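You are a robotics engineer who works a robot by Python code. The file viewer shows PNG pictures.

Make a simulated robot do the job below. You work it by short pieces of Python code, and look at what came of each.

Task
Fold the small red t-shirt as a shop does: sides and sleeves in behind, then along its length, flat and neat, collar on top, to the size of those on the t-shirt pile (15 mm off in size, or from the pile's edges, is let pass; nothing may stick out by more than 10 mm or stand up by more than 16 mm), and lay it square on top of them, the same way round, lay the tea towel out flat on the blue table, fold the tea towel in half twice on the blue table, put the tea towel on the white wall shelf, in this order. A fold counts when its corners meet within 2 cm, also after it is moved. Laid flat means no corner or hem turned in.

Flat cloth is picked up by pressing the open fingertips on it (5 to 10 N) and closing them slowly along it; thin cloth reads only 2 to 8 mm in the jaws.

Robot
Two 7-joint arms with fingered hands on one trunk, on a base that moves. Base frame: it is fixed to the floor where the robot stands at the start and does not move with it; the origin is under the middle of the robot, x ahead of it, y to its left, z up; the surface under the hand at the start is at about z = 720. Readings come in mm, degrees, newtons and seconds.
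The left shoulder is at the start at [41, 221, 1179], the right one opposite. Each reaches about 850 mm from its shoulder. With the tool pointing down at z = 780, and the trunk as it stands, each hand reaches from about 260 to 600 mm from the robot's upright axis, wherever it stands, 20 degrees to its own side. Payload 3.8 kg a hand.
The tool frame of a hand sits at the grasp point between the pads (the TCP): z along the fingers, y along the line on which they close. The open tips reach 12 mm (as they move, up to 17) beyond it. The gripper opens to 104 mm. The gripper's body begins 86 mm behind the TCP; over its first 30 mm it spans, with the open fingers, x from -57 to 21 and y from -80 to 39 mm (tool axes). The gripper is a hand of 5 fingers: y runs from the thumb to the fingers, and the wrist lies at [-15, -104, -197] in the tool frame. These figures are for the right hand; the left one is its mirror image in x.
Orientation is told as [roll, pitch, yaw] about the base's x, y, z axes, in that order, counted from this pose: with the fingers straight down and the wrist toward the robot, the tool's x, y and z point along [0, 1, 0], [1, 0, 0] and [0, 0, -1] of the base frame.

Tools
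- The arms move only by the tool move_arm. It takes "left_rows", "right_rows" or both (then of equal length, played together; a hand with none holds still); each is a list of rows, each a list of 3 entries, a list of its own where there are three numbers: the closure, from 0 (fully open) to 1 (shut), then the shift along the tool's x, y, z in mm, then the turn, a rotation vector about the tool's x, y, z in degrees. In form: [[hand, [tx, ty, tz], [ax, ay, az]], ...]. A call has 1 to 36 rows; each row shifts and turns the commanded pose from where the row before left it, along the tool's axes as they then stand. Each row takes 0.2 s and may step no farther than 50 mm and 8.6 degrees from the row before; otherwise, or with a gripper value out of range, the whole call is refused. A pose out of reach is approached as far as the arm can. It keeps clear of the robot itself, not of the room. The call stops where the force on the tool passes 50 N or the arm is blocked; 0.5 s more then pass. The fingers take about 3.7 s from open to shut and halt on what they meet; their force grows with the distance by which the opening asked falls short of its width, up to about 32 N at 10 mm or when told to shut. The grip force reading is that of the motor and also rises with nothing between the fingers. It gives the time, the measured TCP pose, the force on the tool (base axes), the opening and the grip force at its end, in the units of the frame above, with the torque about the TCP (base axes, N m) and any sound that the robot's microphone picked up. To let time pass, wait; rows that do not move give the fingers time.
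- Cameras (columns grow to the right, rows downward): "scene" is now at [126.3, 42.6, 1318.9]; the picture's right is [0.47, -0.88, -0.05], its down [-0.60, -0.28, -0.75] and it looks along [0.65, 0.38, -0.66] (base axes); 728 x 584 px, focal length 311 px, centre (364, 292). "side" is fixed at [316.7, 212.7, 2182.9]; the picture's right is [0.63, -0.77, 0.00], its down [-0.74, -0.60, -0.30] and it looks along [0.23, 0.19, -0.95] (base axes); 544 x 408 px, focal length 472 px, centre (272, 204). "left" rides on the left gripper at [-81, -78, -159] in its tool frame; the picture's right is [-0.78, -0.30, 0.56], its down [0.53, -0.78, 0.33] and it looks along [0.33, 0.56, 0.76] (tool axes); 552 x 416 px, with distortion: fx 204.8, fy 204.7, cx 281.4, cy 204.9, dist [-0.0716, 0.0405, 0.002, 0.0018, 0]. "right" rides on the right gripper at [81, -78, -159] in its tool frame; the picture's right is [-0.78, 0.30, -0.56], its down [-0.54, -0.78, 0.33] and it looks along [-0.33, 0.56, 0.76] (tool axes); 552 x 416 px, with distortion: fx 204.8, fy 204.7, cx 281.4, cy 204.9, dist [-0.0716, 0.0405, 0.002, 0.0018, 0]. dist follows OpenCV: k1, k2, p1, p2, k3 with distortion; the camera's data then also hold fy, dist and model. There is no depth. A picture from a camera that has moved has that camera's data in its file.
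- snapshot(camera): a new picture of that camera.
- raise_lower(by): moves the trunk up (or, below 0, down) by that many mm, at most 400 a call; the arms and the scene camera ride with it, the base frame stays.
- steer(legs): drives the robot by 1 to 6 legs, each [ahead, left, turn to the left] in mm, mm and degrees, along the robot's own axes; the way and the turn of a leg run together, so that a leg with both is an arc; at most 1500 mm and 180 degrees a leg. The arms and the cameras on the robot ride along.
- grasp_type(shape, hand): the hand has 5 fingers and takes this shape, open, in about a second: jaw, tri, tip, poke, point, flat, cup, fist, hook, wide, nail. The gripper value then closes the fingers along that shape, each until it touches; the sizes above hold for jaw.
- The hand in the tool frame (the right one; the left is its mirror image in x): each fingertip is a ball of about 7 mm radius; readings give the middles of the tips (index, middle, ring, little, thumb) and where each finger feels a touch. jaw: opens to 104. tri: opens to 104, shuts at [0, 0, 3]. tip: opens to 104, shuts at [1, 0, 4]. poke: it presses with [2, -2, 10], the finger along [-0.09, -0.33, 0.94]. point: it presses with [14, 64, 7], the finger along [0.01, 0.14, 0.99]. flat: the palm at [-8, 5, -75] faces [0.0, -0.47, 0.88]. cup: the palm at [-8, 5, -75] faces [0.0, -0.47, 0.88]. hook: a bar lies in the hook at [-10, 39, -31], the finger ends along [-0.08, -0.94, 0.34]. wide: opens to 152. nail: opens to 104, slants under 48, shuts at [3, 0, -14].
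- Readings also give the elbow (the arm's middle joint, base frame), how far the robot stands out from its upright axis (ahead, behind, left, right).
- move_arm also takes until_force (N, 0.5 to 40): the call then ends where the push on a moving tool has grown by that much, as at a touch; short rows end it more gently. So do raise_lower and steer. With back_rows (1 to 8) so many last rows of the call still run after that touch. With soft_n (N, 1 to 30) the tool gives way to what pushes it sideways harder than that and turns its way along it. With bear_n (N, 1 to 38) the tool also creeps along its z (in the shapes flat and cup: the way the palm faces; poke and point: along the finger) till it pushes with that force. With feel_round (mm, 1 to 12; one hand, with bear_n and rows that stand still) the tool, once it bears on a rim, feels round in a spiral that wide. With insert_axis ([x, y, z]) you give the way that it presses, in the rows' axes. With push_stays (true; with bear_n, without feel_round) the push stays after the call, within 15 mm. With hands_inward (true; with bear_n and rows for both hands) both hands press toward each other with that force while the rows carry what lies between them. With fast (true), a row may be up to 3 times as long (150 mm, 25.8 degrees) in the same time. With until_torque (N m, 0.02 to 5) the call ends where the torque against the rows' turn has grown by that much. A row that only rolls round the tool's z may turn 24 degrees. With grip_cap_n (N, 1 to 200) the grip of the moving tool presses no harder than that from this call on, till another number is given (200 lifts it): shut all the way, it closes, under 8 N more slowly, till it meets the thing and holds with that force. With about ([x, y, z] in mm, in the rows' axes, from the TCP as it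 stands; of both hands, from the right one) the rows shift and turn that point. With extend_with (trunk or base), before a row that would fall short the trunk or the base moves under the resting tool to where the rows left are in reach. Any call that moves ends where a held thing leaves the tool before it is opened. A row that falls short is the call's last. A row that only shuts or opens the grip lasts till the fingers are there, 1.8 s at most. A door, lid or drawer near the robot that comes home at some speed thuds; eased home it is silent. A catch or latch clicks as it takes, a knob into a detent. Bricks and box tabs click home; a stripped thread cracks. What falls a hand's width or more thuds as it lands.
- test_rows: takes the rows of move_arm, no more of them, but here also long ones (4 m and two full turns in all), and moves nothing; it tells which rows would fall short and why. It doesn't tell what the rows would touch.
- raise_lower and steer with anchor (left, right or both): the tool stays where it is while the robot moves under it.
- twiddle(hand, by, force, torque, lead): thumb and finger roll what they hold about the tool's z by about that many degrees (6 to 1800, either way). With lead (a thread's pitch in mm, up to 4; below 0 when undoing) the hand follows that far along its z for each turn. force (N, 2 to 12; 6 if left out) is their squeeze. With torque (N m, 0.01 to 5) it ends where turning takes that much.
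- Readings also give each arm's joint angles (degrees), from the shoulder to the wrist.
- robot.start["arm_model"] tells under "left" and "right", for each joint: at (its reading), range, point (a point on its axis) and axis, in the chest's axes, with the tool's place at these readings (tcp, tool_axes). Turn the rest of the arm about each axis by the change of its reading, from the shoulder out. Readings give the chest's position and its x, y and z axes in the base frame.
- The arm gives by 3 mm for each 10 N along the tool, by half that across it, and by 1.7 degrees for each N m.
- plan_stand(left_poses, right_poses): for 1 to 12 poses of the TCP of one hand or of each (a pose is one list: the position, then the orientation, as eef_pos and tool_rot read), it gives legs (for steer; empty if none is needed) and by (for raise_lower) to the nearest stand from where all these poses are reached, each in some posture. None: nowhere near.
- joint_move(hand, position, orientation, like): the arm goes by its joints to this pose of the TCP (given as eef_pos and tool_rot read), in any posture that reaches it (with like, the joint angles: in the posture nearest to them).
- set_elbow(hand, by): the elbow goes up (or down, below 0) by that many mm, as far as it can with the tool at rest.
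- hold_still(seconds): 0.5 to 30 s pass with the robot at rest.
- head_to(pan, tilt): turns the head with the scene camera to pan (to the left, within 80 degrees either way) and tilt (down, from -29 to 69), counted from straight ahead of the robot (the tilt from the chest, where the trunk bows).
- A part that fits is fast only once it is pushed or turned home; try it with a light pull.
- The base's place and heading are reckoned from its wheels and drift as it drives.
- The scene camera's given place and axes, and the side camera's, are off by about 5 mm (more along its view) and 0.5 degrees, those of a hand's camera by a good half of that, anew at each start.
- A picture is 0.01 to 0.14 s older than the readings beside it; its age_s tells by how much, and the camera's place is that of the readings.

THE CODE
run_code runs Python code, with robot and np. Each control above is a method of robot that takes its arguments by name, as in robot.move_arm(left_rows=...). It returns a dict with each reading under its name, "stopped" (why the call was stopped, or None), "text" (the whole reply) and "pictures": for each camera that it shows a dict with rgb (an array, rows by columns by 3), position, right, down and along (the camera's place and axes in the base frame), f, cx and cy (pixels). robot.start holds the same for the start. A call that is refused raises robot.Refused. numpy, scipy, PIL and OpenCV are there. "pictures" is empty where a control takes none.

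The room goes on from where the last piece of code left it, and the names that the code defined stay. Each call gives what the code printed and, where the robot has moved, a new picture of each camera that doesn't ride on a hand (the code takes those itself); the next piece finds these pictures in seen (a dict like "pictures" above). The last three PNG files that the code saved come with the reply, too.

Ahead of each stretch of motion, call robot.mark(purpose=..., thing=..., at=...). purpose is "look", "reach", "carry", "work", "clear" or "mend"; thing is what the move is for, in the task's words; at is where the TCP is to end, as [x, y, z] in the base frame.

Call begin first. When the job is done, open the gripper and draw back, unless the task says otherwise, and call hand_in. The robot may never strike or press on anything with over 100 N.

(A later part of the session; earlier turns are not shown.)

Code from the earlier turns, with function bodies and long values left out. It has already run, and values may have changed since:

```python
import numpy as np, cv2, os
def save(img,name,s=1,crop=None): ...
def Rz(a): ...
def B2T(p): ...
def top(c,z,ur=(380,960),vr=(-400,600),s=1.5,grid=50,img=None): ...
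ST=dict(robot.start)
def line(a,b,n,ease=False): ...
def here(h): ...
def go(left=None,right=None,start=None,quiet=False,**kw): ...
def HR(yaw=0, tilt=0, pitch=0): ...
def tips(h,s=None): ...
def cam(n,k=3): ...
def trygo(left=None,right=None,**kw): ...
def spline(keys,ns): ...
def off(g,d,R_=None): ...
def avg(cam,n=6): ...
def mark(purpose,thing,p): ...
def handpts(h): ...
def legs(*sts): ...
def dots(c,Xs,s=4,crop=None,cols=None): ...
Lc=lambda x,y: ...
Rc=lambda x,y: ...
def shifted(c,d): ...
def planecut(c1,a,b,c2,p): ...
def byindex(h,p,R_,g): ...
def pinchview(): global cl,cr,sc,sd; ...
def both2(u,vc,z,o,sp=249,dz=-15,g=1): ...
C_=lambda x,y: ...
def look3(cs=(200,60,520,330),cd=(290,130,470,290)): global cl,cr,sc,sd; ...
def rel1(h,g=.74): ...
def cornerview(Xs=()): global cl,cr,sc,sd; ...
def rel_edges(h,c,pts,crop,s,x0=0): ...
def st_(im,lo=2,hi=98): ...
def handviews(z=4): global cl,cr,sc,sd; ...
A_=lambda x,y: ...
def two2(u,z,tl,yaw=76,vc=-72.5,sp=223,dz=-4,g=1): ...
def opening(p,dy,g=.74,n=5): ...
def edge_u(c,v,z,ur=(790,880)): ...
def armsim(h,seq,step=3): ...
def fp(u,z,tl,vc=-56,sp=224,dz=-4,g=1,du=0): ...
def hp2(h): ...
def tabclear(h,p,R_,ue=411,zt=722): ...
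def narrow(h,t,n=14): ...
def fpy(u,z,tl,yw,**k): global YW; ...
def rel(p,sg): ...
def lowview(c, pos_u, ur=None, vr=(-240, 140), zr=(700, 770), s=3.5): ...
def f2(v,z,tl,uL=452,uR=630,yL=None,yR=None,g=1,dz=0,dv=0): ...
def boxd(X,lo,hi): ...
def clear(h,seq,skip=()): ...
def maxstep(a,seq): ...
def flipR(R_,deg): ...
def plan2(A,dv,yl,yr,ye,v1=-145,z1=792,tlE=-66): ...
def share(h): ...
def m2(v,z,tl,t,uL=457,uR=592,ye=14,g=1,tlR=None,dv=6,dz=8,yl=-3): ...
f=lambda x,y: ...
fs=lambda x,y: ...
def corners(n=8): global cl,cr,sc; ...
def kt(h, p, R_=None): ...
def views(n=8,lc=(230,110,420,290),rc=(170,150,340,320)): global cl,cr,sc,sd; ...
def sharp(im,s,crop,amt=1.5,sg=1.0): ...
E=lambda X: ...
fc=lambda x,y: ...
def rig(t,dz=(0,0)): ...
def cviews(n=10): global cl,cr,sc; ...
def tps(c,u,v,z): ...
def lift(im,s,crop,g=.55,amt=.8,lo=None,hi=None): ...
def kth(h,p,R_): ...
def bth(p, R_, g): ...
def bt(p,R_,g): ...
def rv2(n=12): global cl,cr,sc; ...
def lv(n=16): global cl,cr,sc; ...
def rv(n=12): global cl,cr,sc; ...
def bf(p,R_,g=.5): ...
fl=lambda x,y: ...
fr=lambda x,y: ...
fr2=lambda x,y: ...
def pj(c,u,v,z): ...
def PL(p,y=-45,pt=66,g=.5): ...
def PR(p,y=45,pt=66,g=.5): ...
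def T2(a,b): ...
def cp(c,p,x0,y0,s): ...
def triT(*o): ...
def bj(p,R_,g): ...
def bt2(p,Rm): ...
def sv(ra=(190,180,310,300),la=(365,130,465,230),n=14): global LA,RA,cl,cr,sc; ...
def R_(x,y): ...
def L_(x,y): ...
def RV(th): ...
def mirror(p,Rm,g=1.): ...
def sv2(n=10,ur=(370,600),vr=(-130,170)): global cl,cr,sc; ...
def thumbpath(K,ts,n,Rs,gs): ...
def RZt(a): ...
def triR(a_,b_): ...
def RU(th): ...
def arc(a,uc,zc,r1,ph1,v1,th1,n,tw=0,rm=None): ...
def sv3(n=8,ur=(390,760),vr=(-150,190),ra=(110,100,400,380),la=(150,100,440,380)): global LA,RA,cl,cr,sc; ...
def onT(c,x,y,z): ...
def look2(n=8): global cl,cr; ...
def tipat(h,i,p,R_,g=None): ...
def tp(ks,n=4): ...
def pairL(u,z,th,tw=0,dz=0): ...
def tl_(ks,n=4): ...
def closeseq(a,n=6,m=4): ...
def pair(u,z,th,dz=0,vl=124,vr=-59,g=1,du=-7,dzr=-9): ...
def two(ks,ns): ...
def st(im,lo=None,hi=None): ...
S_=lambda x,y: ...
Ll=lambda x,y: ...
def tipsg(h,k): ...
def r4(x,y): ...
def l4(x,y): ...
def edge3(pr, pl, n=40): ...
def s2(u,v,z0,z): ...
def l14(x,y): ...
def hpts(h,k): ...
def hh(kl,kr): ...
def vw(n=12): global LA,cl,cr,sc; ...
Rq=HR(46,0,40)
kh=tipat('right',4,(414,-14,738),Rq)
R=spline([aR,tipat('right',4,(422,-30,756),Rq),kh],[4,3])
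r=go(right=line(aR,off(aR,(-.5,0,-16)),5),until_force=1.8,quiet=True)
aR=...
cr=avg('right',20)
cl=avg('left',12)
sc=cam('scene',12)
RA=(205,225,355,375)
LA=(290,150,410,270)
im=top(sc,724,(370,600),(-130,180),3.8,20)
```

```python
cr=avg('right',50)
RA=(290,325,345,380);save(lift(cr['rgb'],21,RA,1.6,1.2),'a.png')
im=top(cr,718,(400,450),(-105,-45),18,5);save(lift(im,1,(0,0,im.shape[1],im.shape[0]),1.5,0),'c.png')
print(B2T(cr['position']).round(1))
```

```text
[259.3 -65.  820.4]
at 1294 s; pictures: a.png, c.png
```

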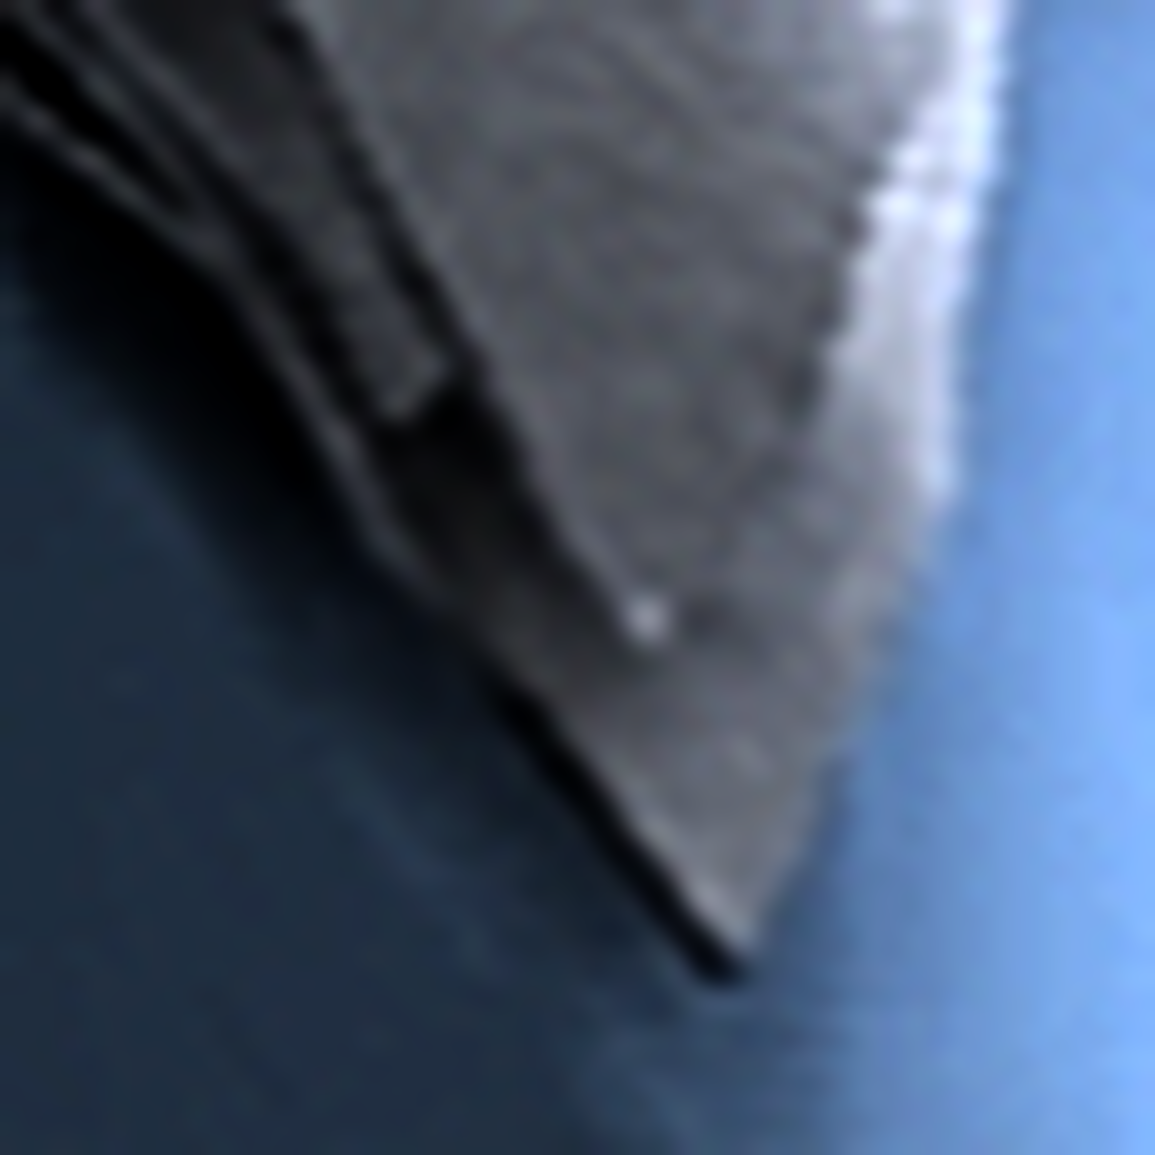

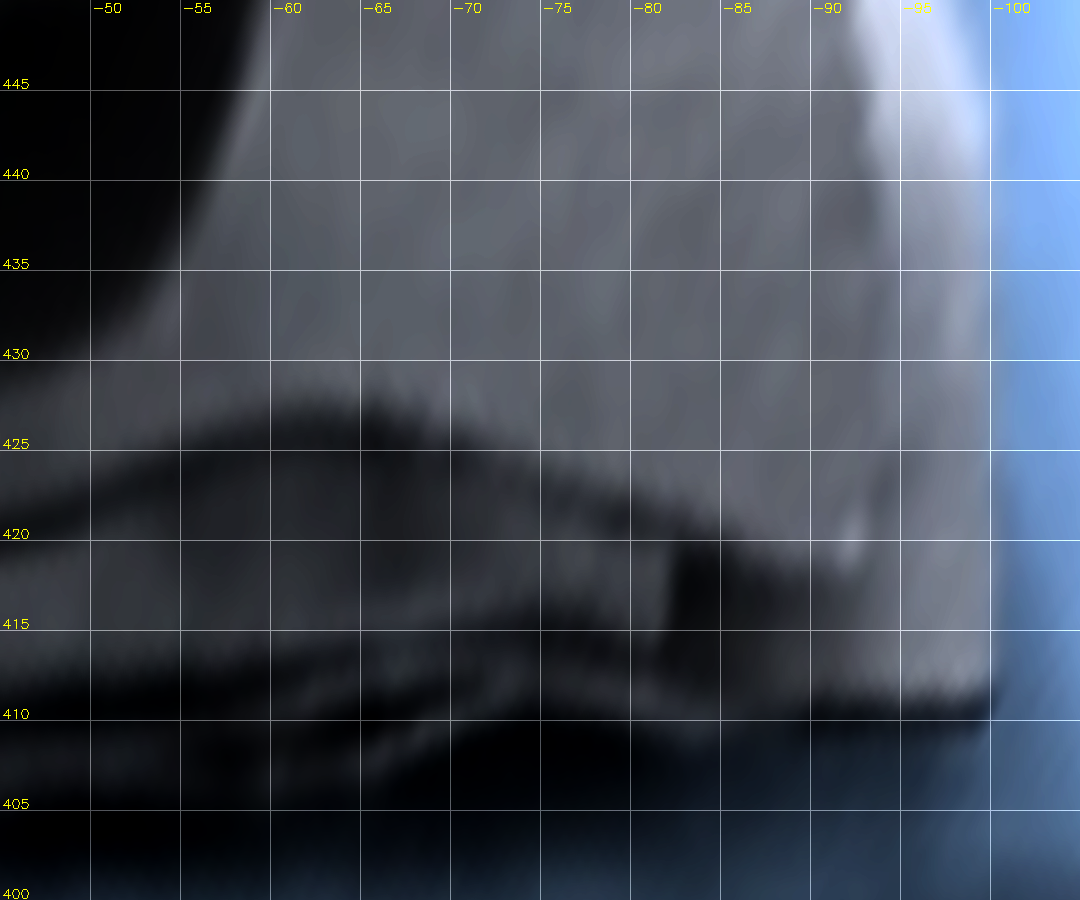

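```python
aR=here('right');go(right=line(aR,off(aR,(0.5,-5,-.7)),4,True));print(tips('right')[4].round(1))
def rc(n=40,z=718,ur=(400,450),vr=(-110,-50)):
    global cr,cl,sc
    cr=avg('right',n);sc=cam('scene',10);cl=avg('left',12)
    im=top(cr,z,ur,vr,18,5);save(lift(im,1,(0,0,im.shape[1],im.shape[0]),1.3,0),'a.png')
    save(lift(cl['rgb'],6,(230,150,420,310),.8,.8),'b.png')
    im=top(sc,724,(370,600),(-130,180),3.8,20);save(lift(im,1,(0,0,im.shape[1],im.shape[0]),.7,0),'c.png')
rc()
```

```text
t 1294.8 stopped None
  left T [430.8 117.5 757.6] rpyT [ -0.5 -61.7 -51.4] F [ 0.9 -1.9  3.5] w 36.7 gf 0.1 q [  37.   54. -101.   95.   55.   58.  -14.] elb [ 217.  490. 1016.]
  right T [429.9  -8.9 747.6] rpyT [  0.4 -40.   45.6] F [-0.4  0.9  1.7] w 46.0 gf 0.1 q [-10.  49. -41. 113.  40.  10. -15.] elb [  94. -380.  981.]
[414.7 -24.  725.1]
at 1295 s; pictures: scene, side, a.png, b.png, c.png
```

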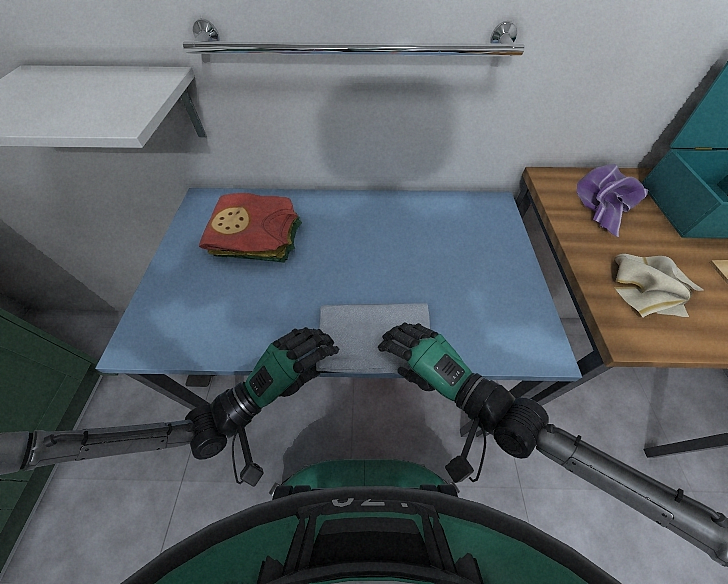

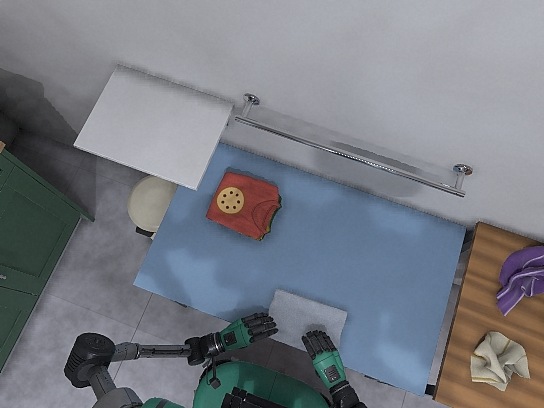

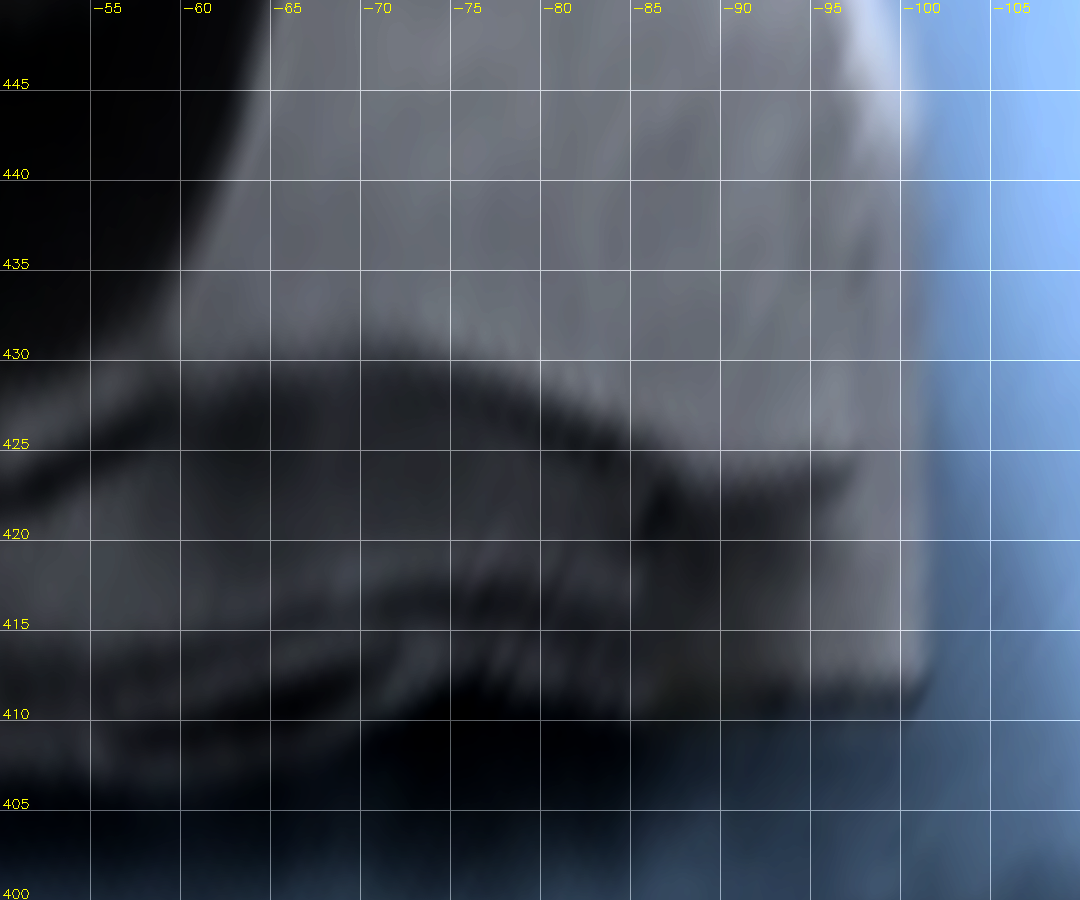

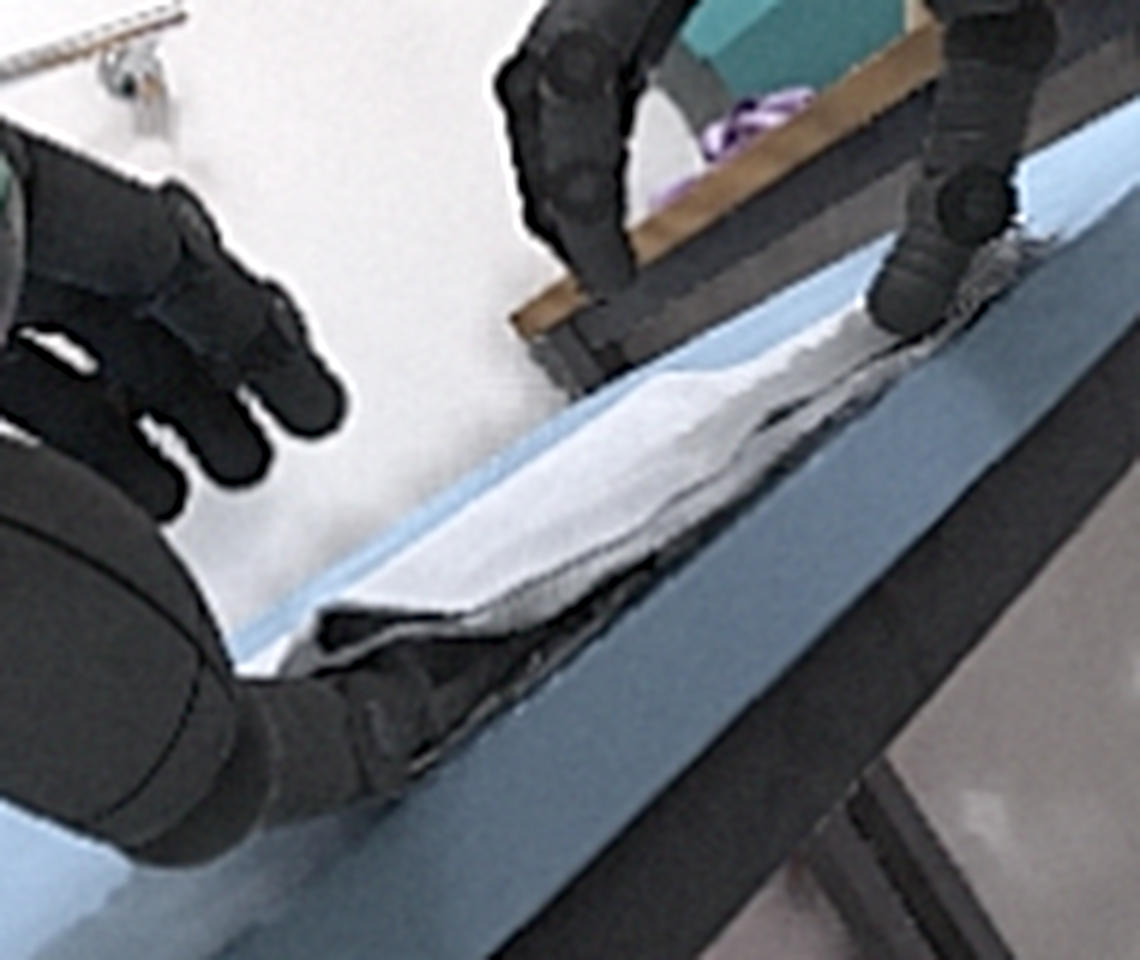

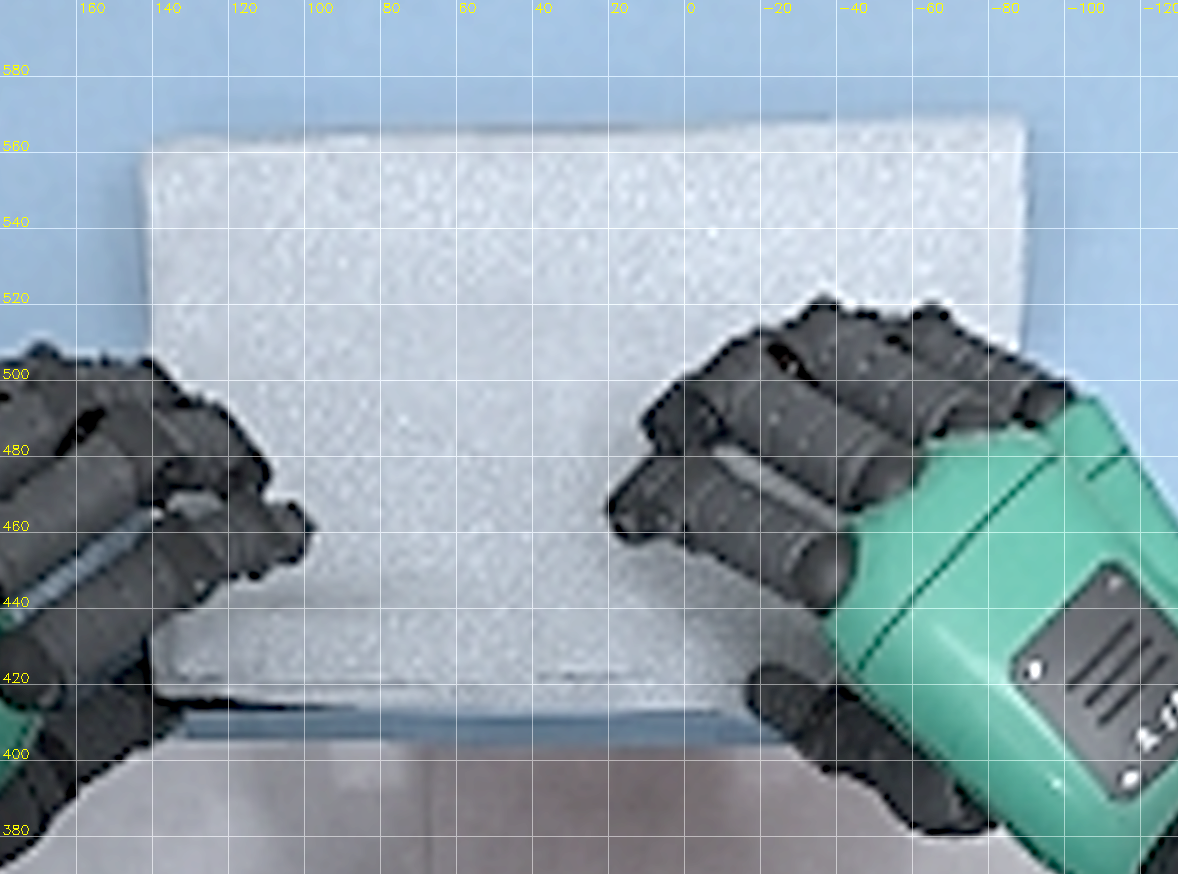

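```python
aR=here('right');go(right=line(aR,off(aR,(0,-2,-.3)),2),quiet=True)
aL=here('left')
L=spline([aL,off(aL,(-1,1,8)),off(aL,(-22,20,9)),off(aL,(-32,42,22))],[3,5,4])
mark('clear','tea towel',L[-1][0])
r=trygo(left=L)
rc()
```

```text
t 1298.7 stopped None
  left T [398.9 159.9 778.4] rpyT [ -0.4 -61.7 -51.5] F [ 1.  -2.2  0.7] w 37.4 gf 0.0 q [  36.   64. -102.  102.   52.   61.  -13.] elb [ 193.  519. 1047.]
  right T [430.1 -10.8 747.5] rpyT [  0.3 -40.   45.7] F [ 0.1 -0.3  2.5] w 47.2 gf 0.0 q [-10.  49. -41. 113.  40.  10. -14.] elb [  95. -381.  982.]
at 1299 s; pictures: scene, side, a.png, b.png, c.png
```

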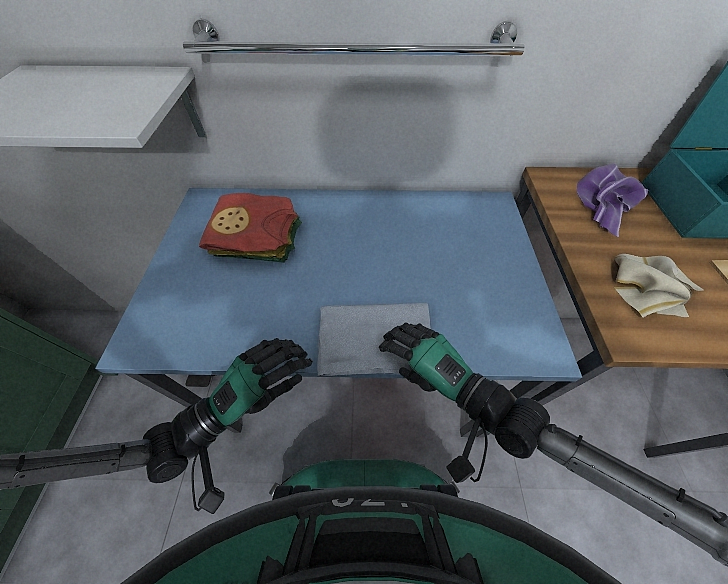

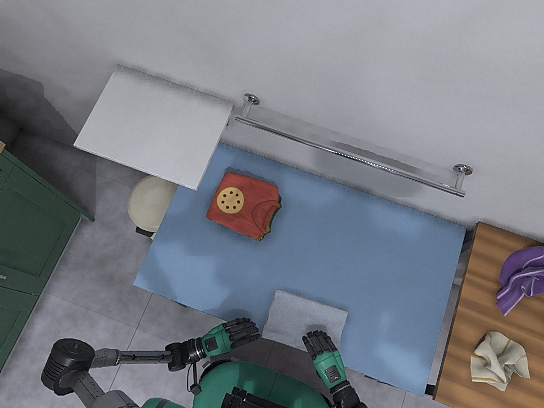

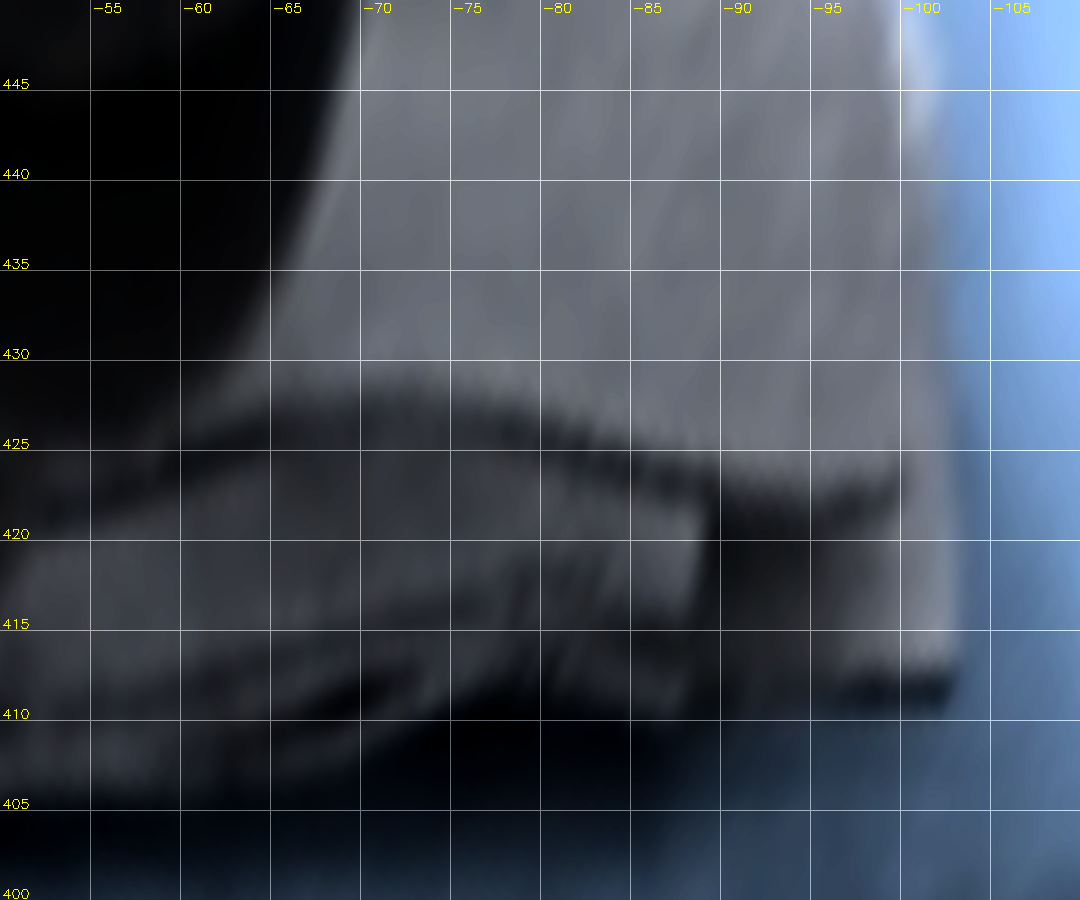

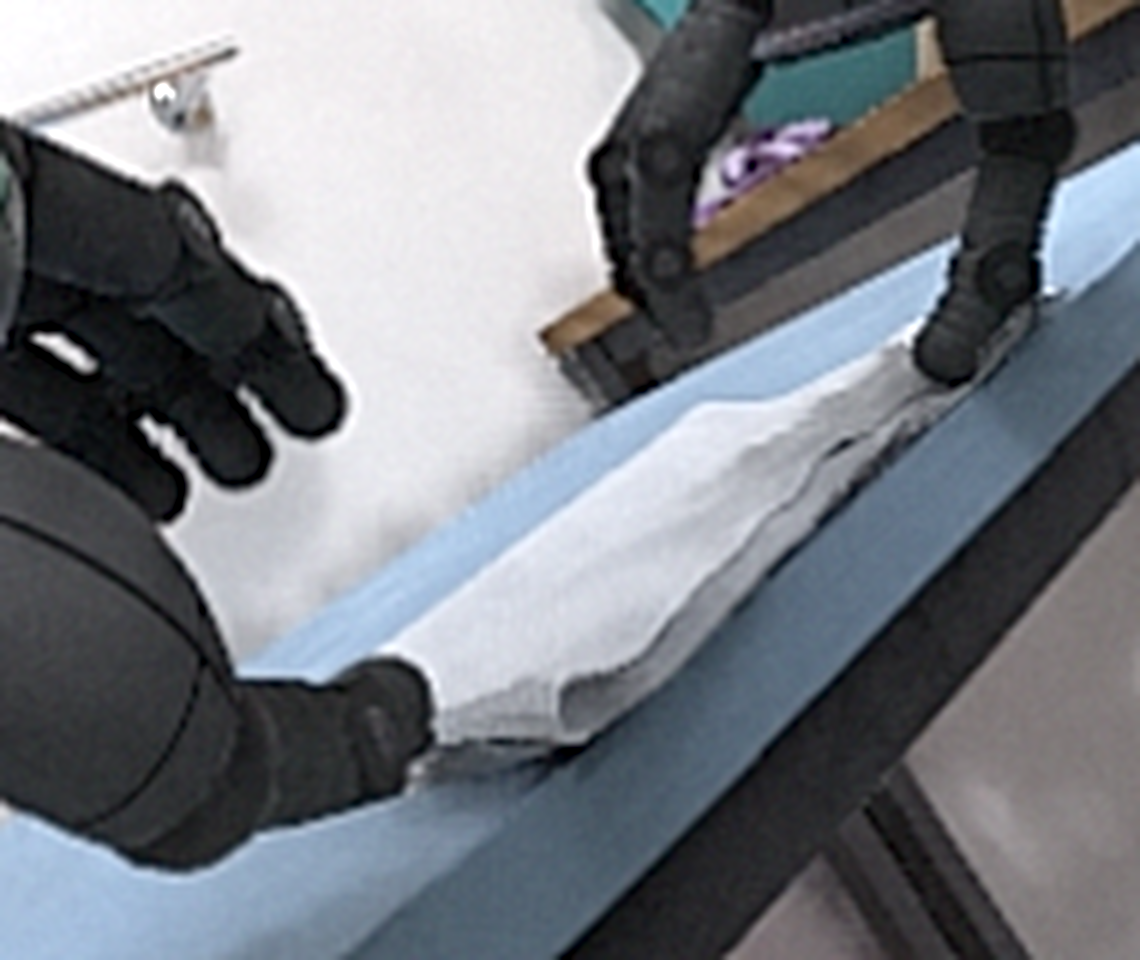

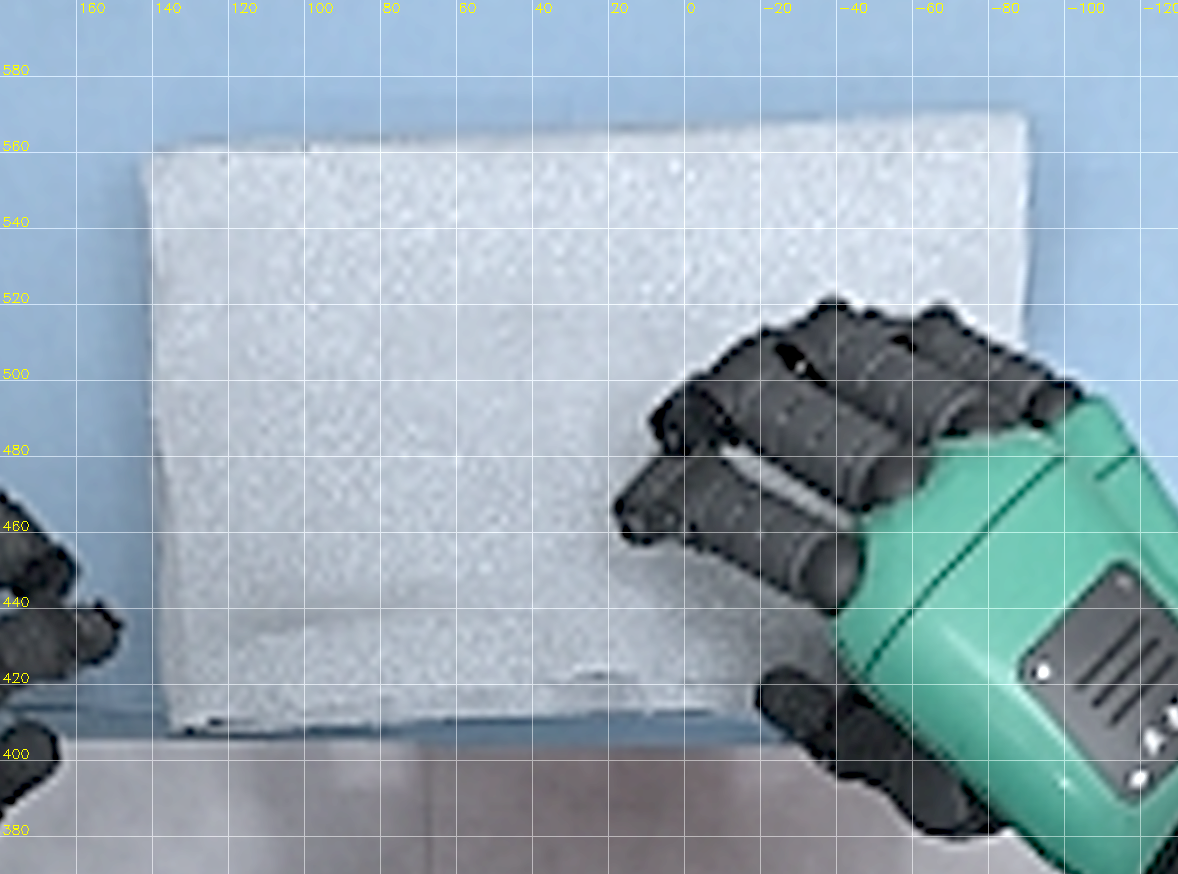

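```python
cl=avg('left',50)
LA=(290,250,350,295);save(lift(cl['rgb'],19,LA,1.0,1.0),'b.png')
im=np.asarray(cl['rgb'],float)[265:290,295:340]
g=im.mean(2);b=(im[...,0]/np.maximum(im[...,2],1))
o=np.clip((g-5)/60,0,1)*255;o2=np.clip((b-.5)/.6,0,1)*255
o=cv2.resize(np.vstack([o,o2]).astype(np.float32),None,fx=23,fy=23,interpolation=cv2.INTER_CUBIC)
save(np.clip(np.dstack([o]*3),0,255).astype(np.uint8),'a.png')
for u in (405,410,415,420,425):print(u,[np.round(pj(cl,(u,v,z)),1) for v,z in ((135,730),(139,727),(142,727))])
```

```text
Traceback (most recent call last):
  File "code582", line 8, in <module>
    for u in (405,410,415,420,425):print(u,[np.round(pj(cl,(u,v,z)),1) for v,z in ((135,730),(139,727),(142,727))])
                                                     ~~^^^^^^^^^^^^
TypeError: pj() missing 2 required positional arguments: 'v' and 'z'
at 1299 s; pictures: b.png, a.png
```

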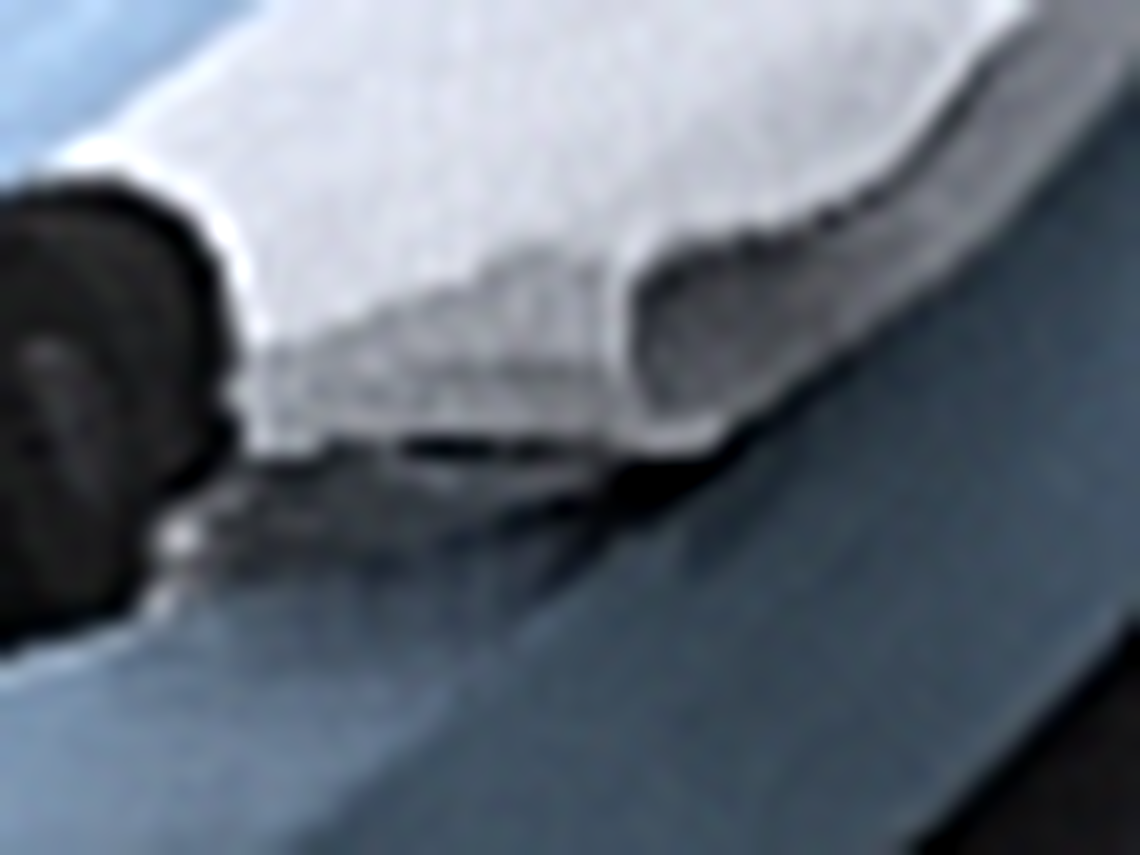

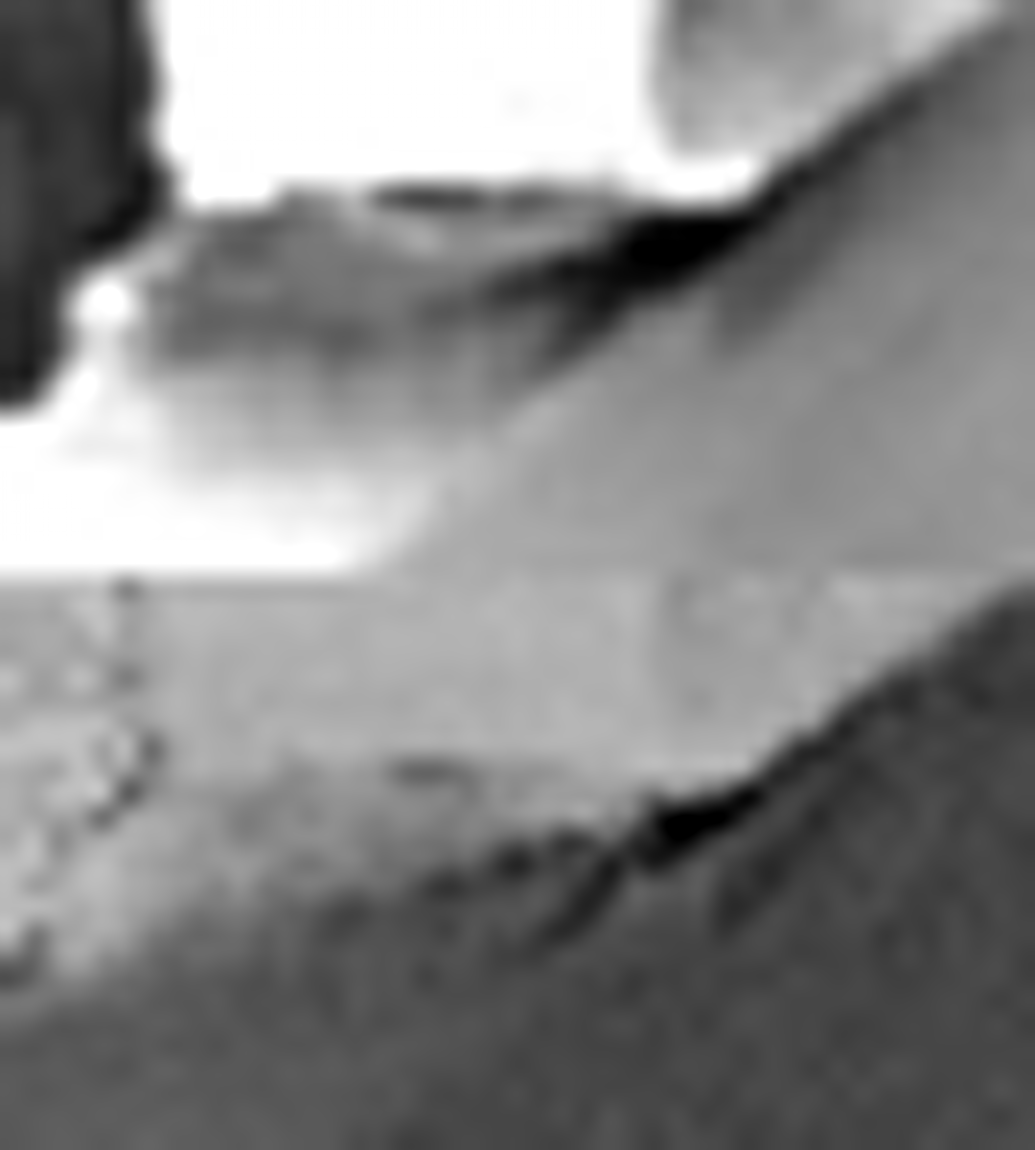

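```python
aL=here('left');aR=here('right');RLs=HR(-48,0,44);RRs=HR(46,0,40)
kL=bj((468,112,752),RLs,.58);kR=bj((466,-60,746),RRs,.56)
L=spline([aL,bj((430,140,760),HR(-50,0,52),.6),kL],[5,5])
R=spline([aR,off(aR,(1,-1,13)),bj((440,-42,750),RRs,.56),kR],[3,3,4])
mark('reach','tea towel',kR[0]-[0,0,20])
r=trygo(L,R);sv3(12,(370,600),(-130,180))
```

```text
t 1301.2 stopped None
  left T [481.2  97.6 775.2] rpyT [ -0.4 -44.2 -47.7] F [ 1.  -1.5  0.7] w 42.1 gf 0.0 q [ 40.  58. -91. 109.  80.  28. -33.] elb [ 223.  501. 1035.]
  right T [481.9 -44.4 766.6] rpyT [ -0.2 -39.8  45.9] F [-0.1 -0.1  0.4] w 45.6 gf 0.1 q [  2.  56. -45. 111.  42.  10.  -6.] elb [ 137. -403. 1005.]
at 1301 s; pictures: scene, side, a.png, b.png, c.png
```

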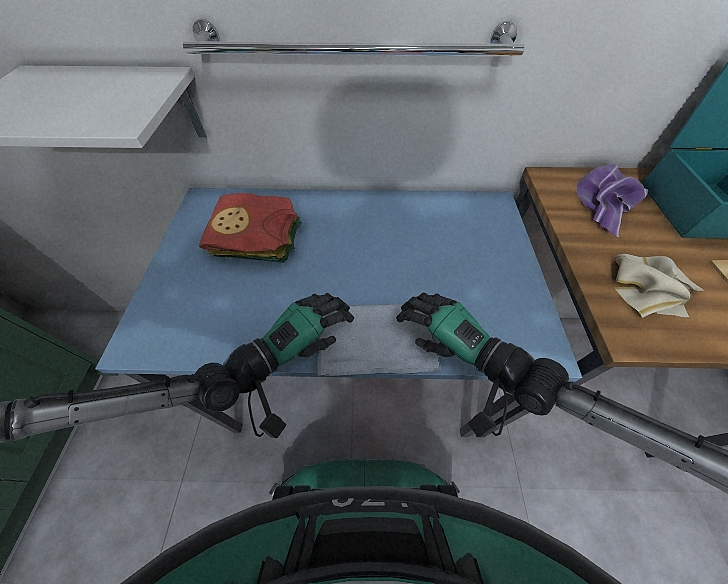

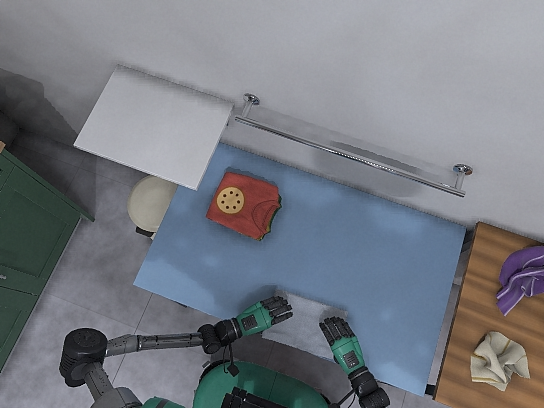

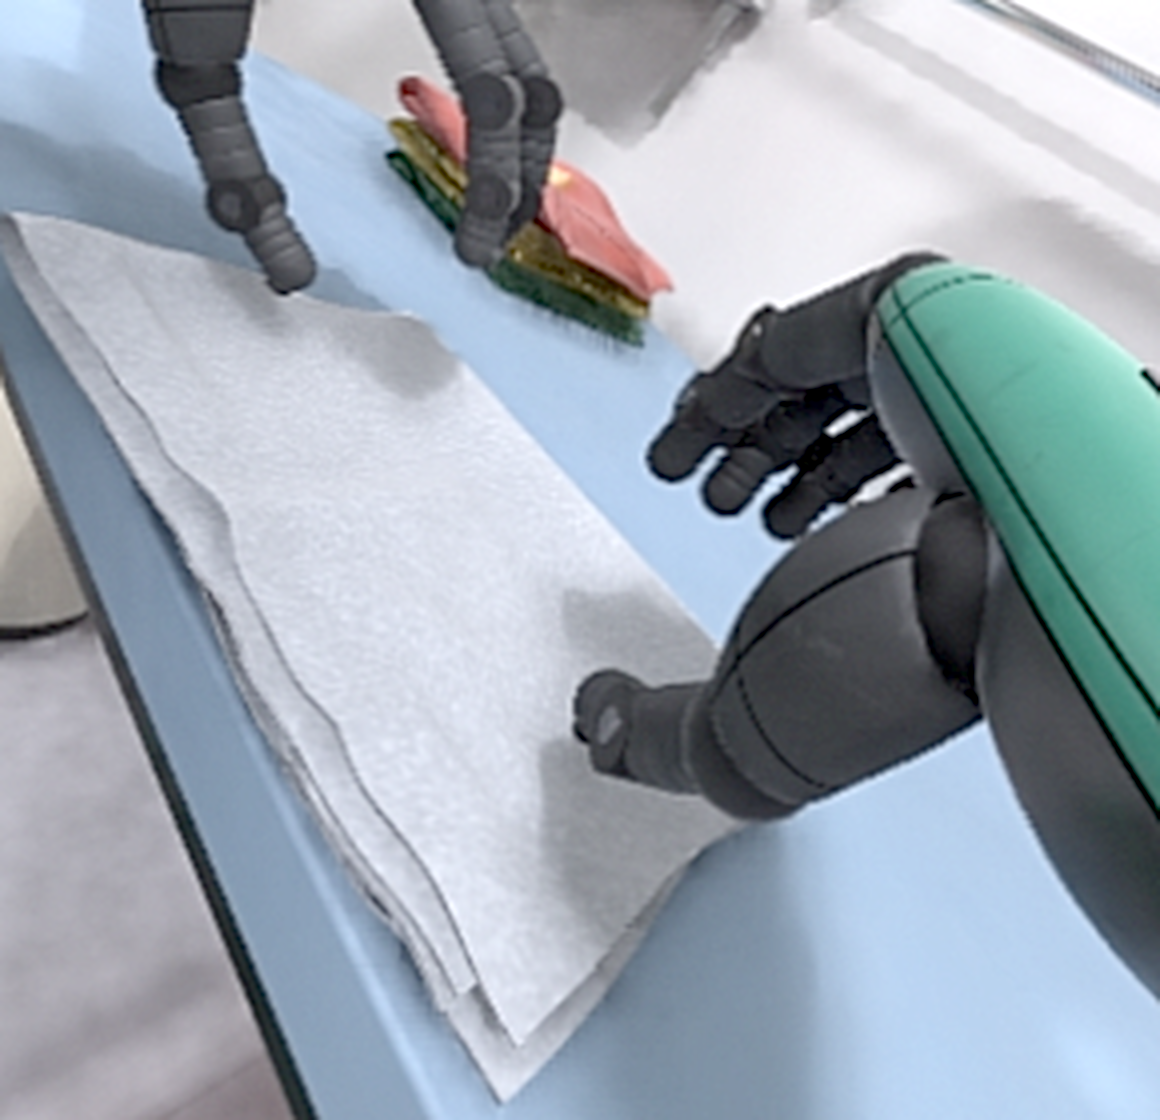

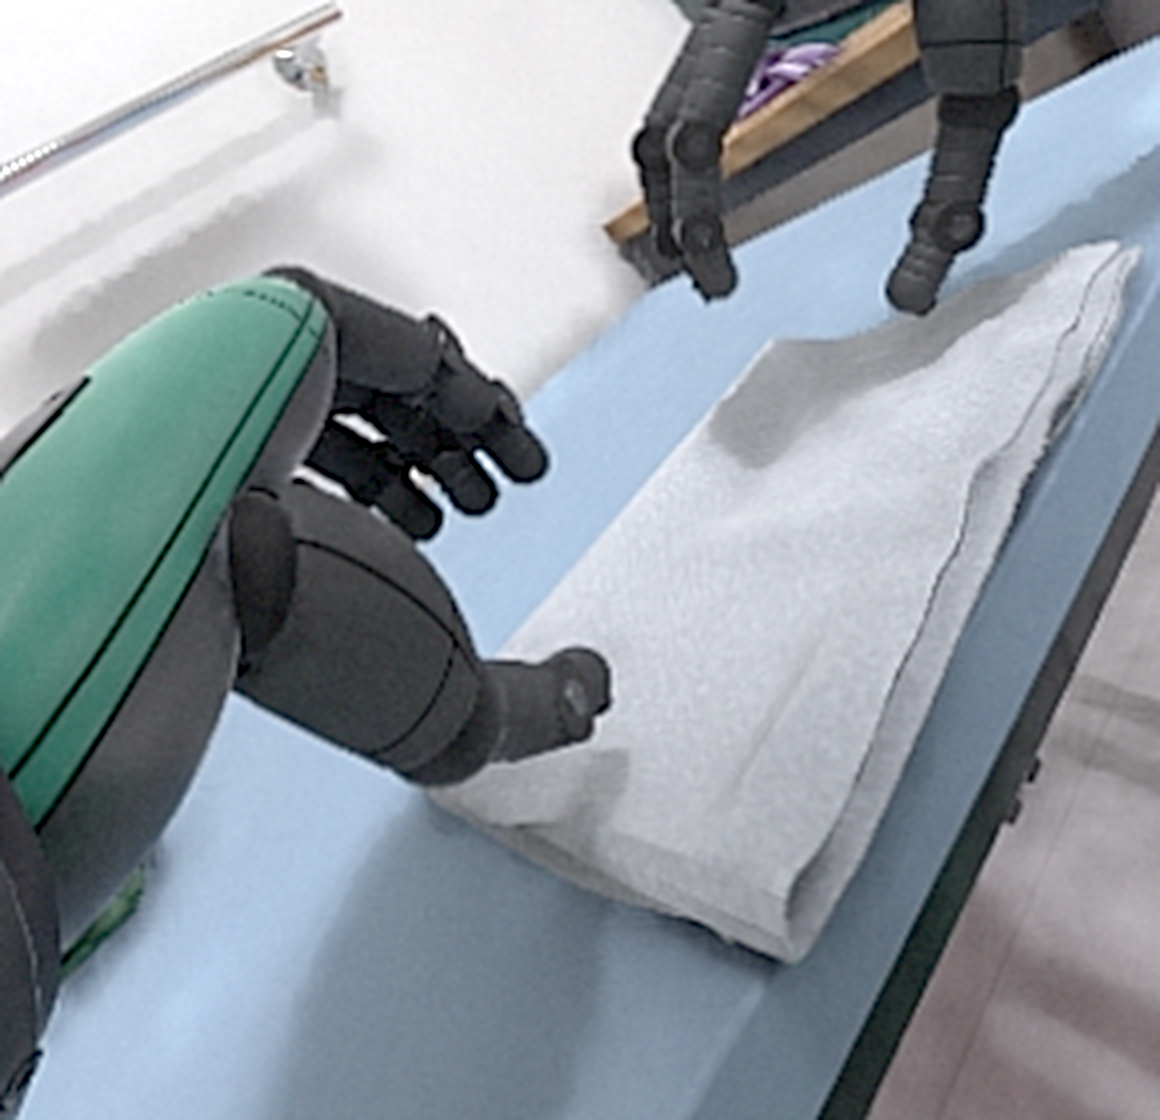

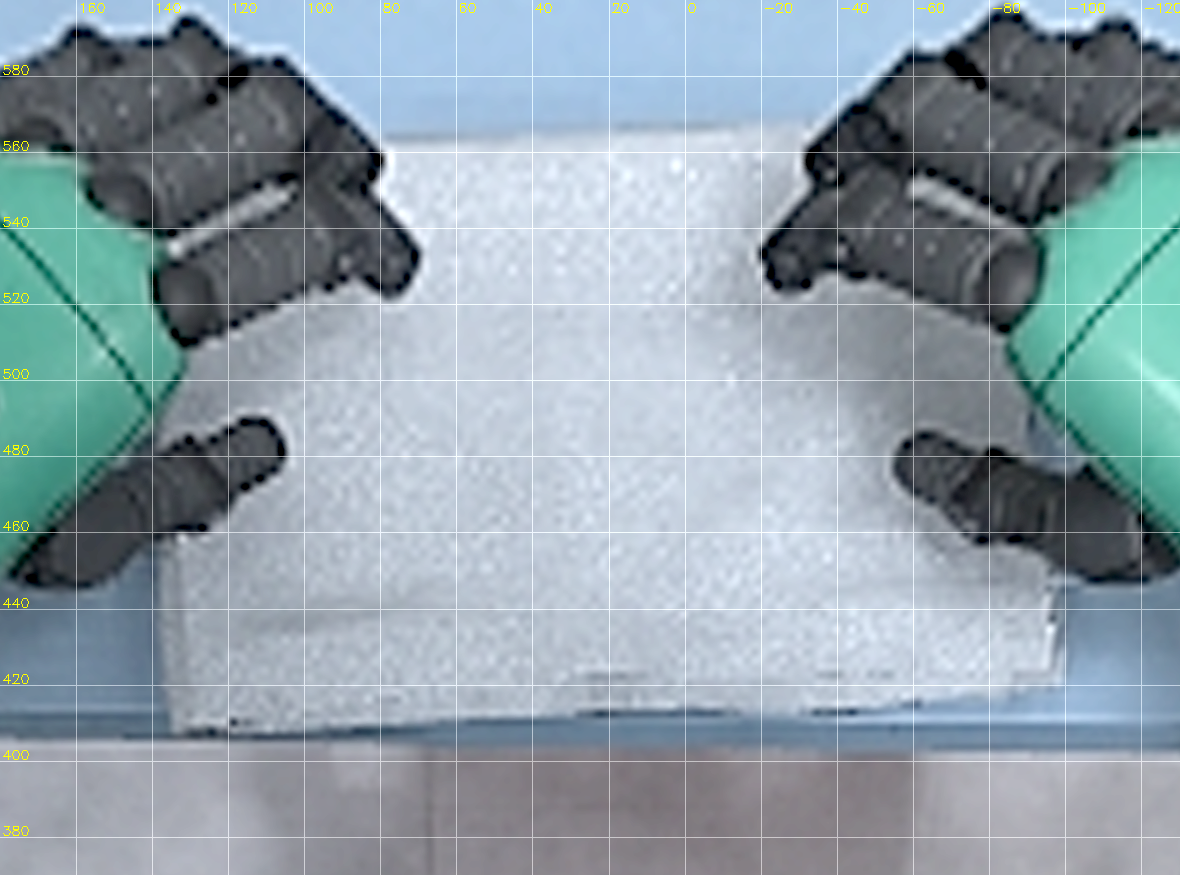

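```python
cr=avg('right',40);cl=avg('left',40)
im=top(cr,718,(400,450),(-115,-55),18,5);save(lift(im,1,(0,0,im.shape[1],im.shape[0]),1.3,0),'a.png')
im=top(cl,728,(395,455),(100,160),18,5);save(lift(im,1,(0,0,im.shape[1],im.shape[0]),1.0,0),'b.png')
print(B2T(cr['position']).round(),B2T(cl['position']).round())
```

```text
[ 311. -105.  839.] [310. 167. 835.]
at 1301 s; pictures: a.png, b.png
```

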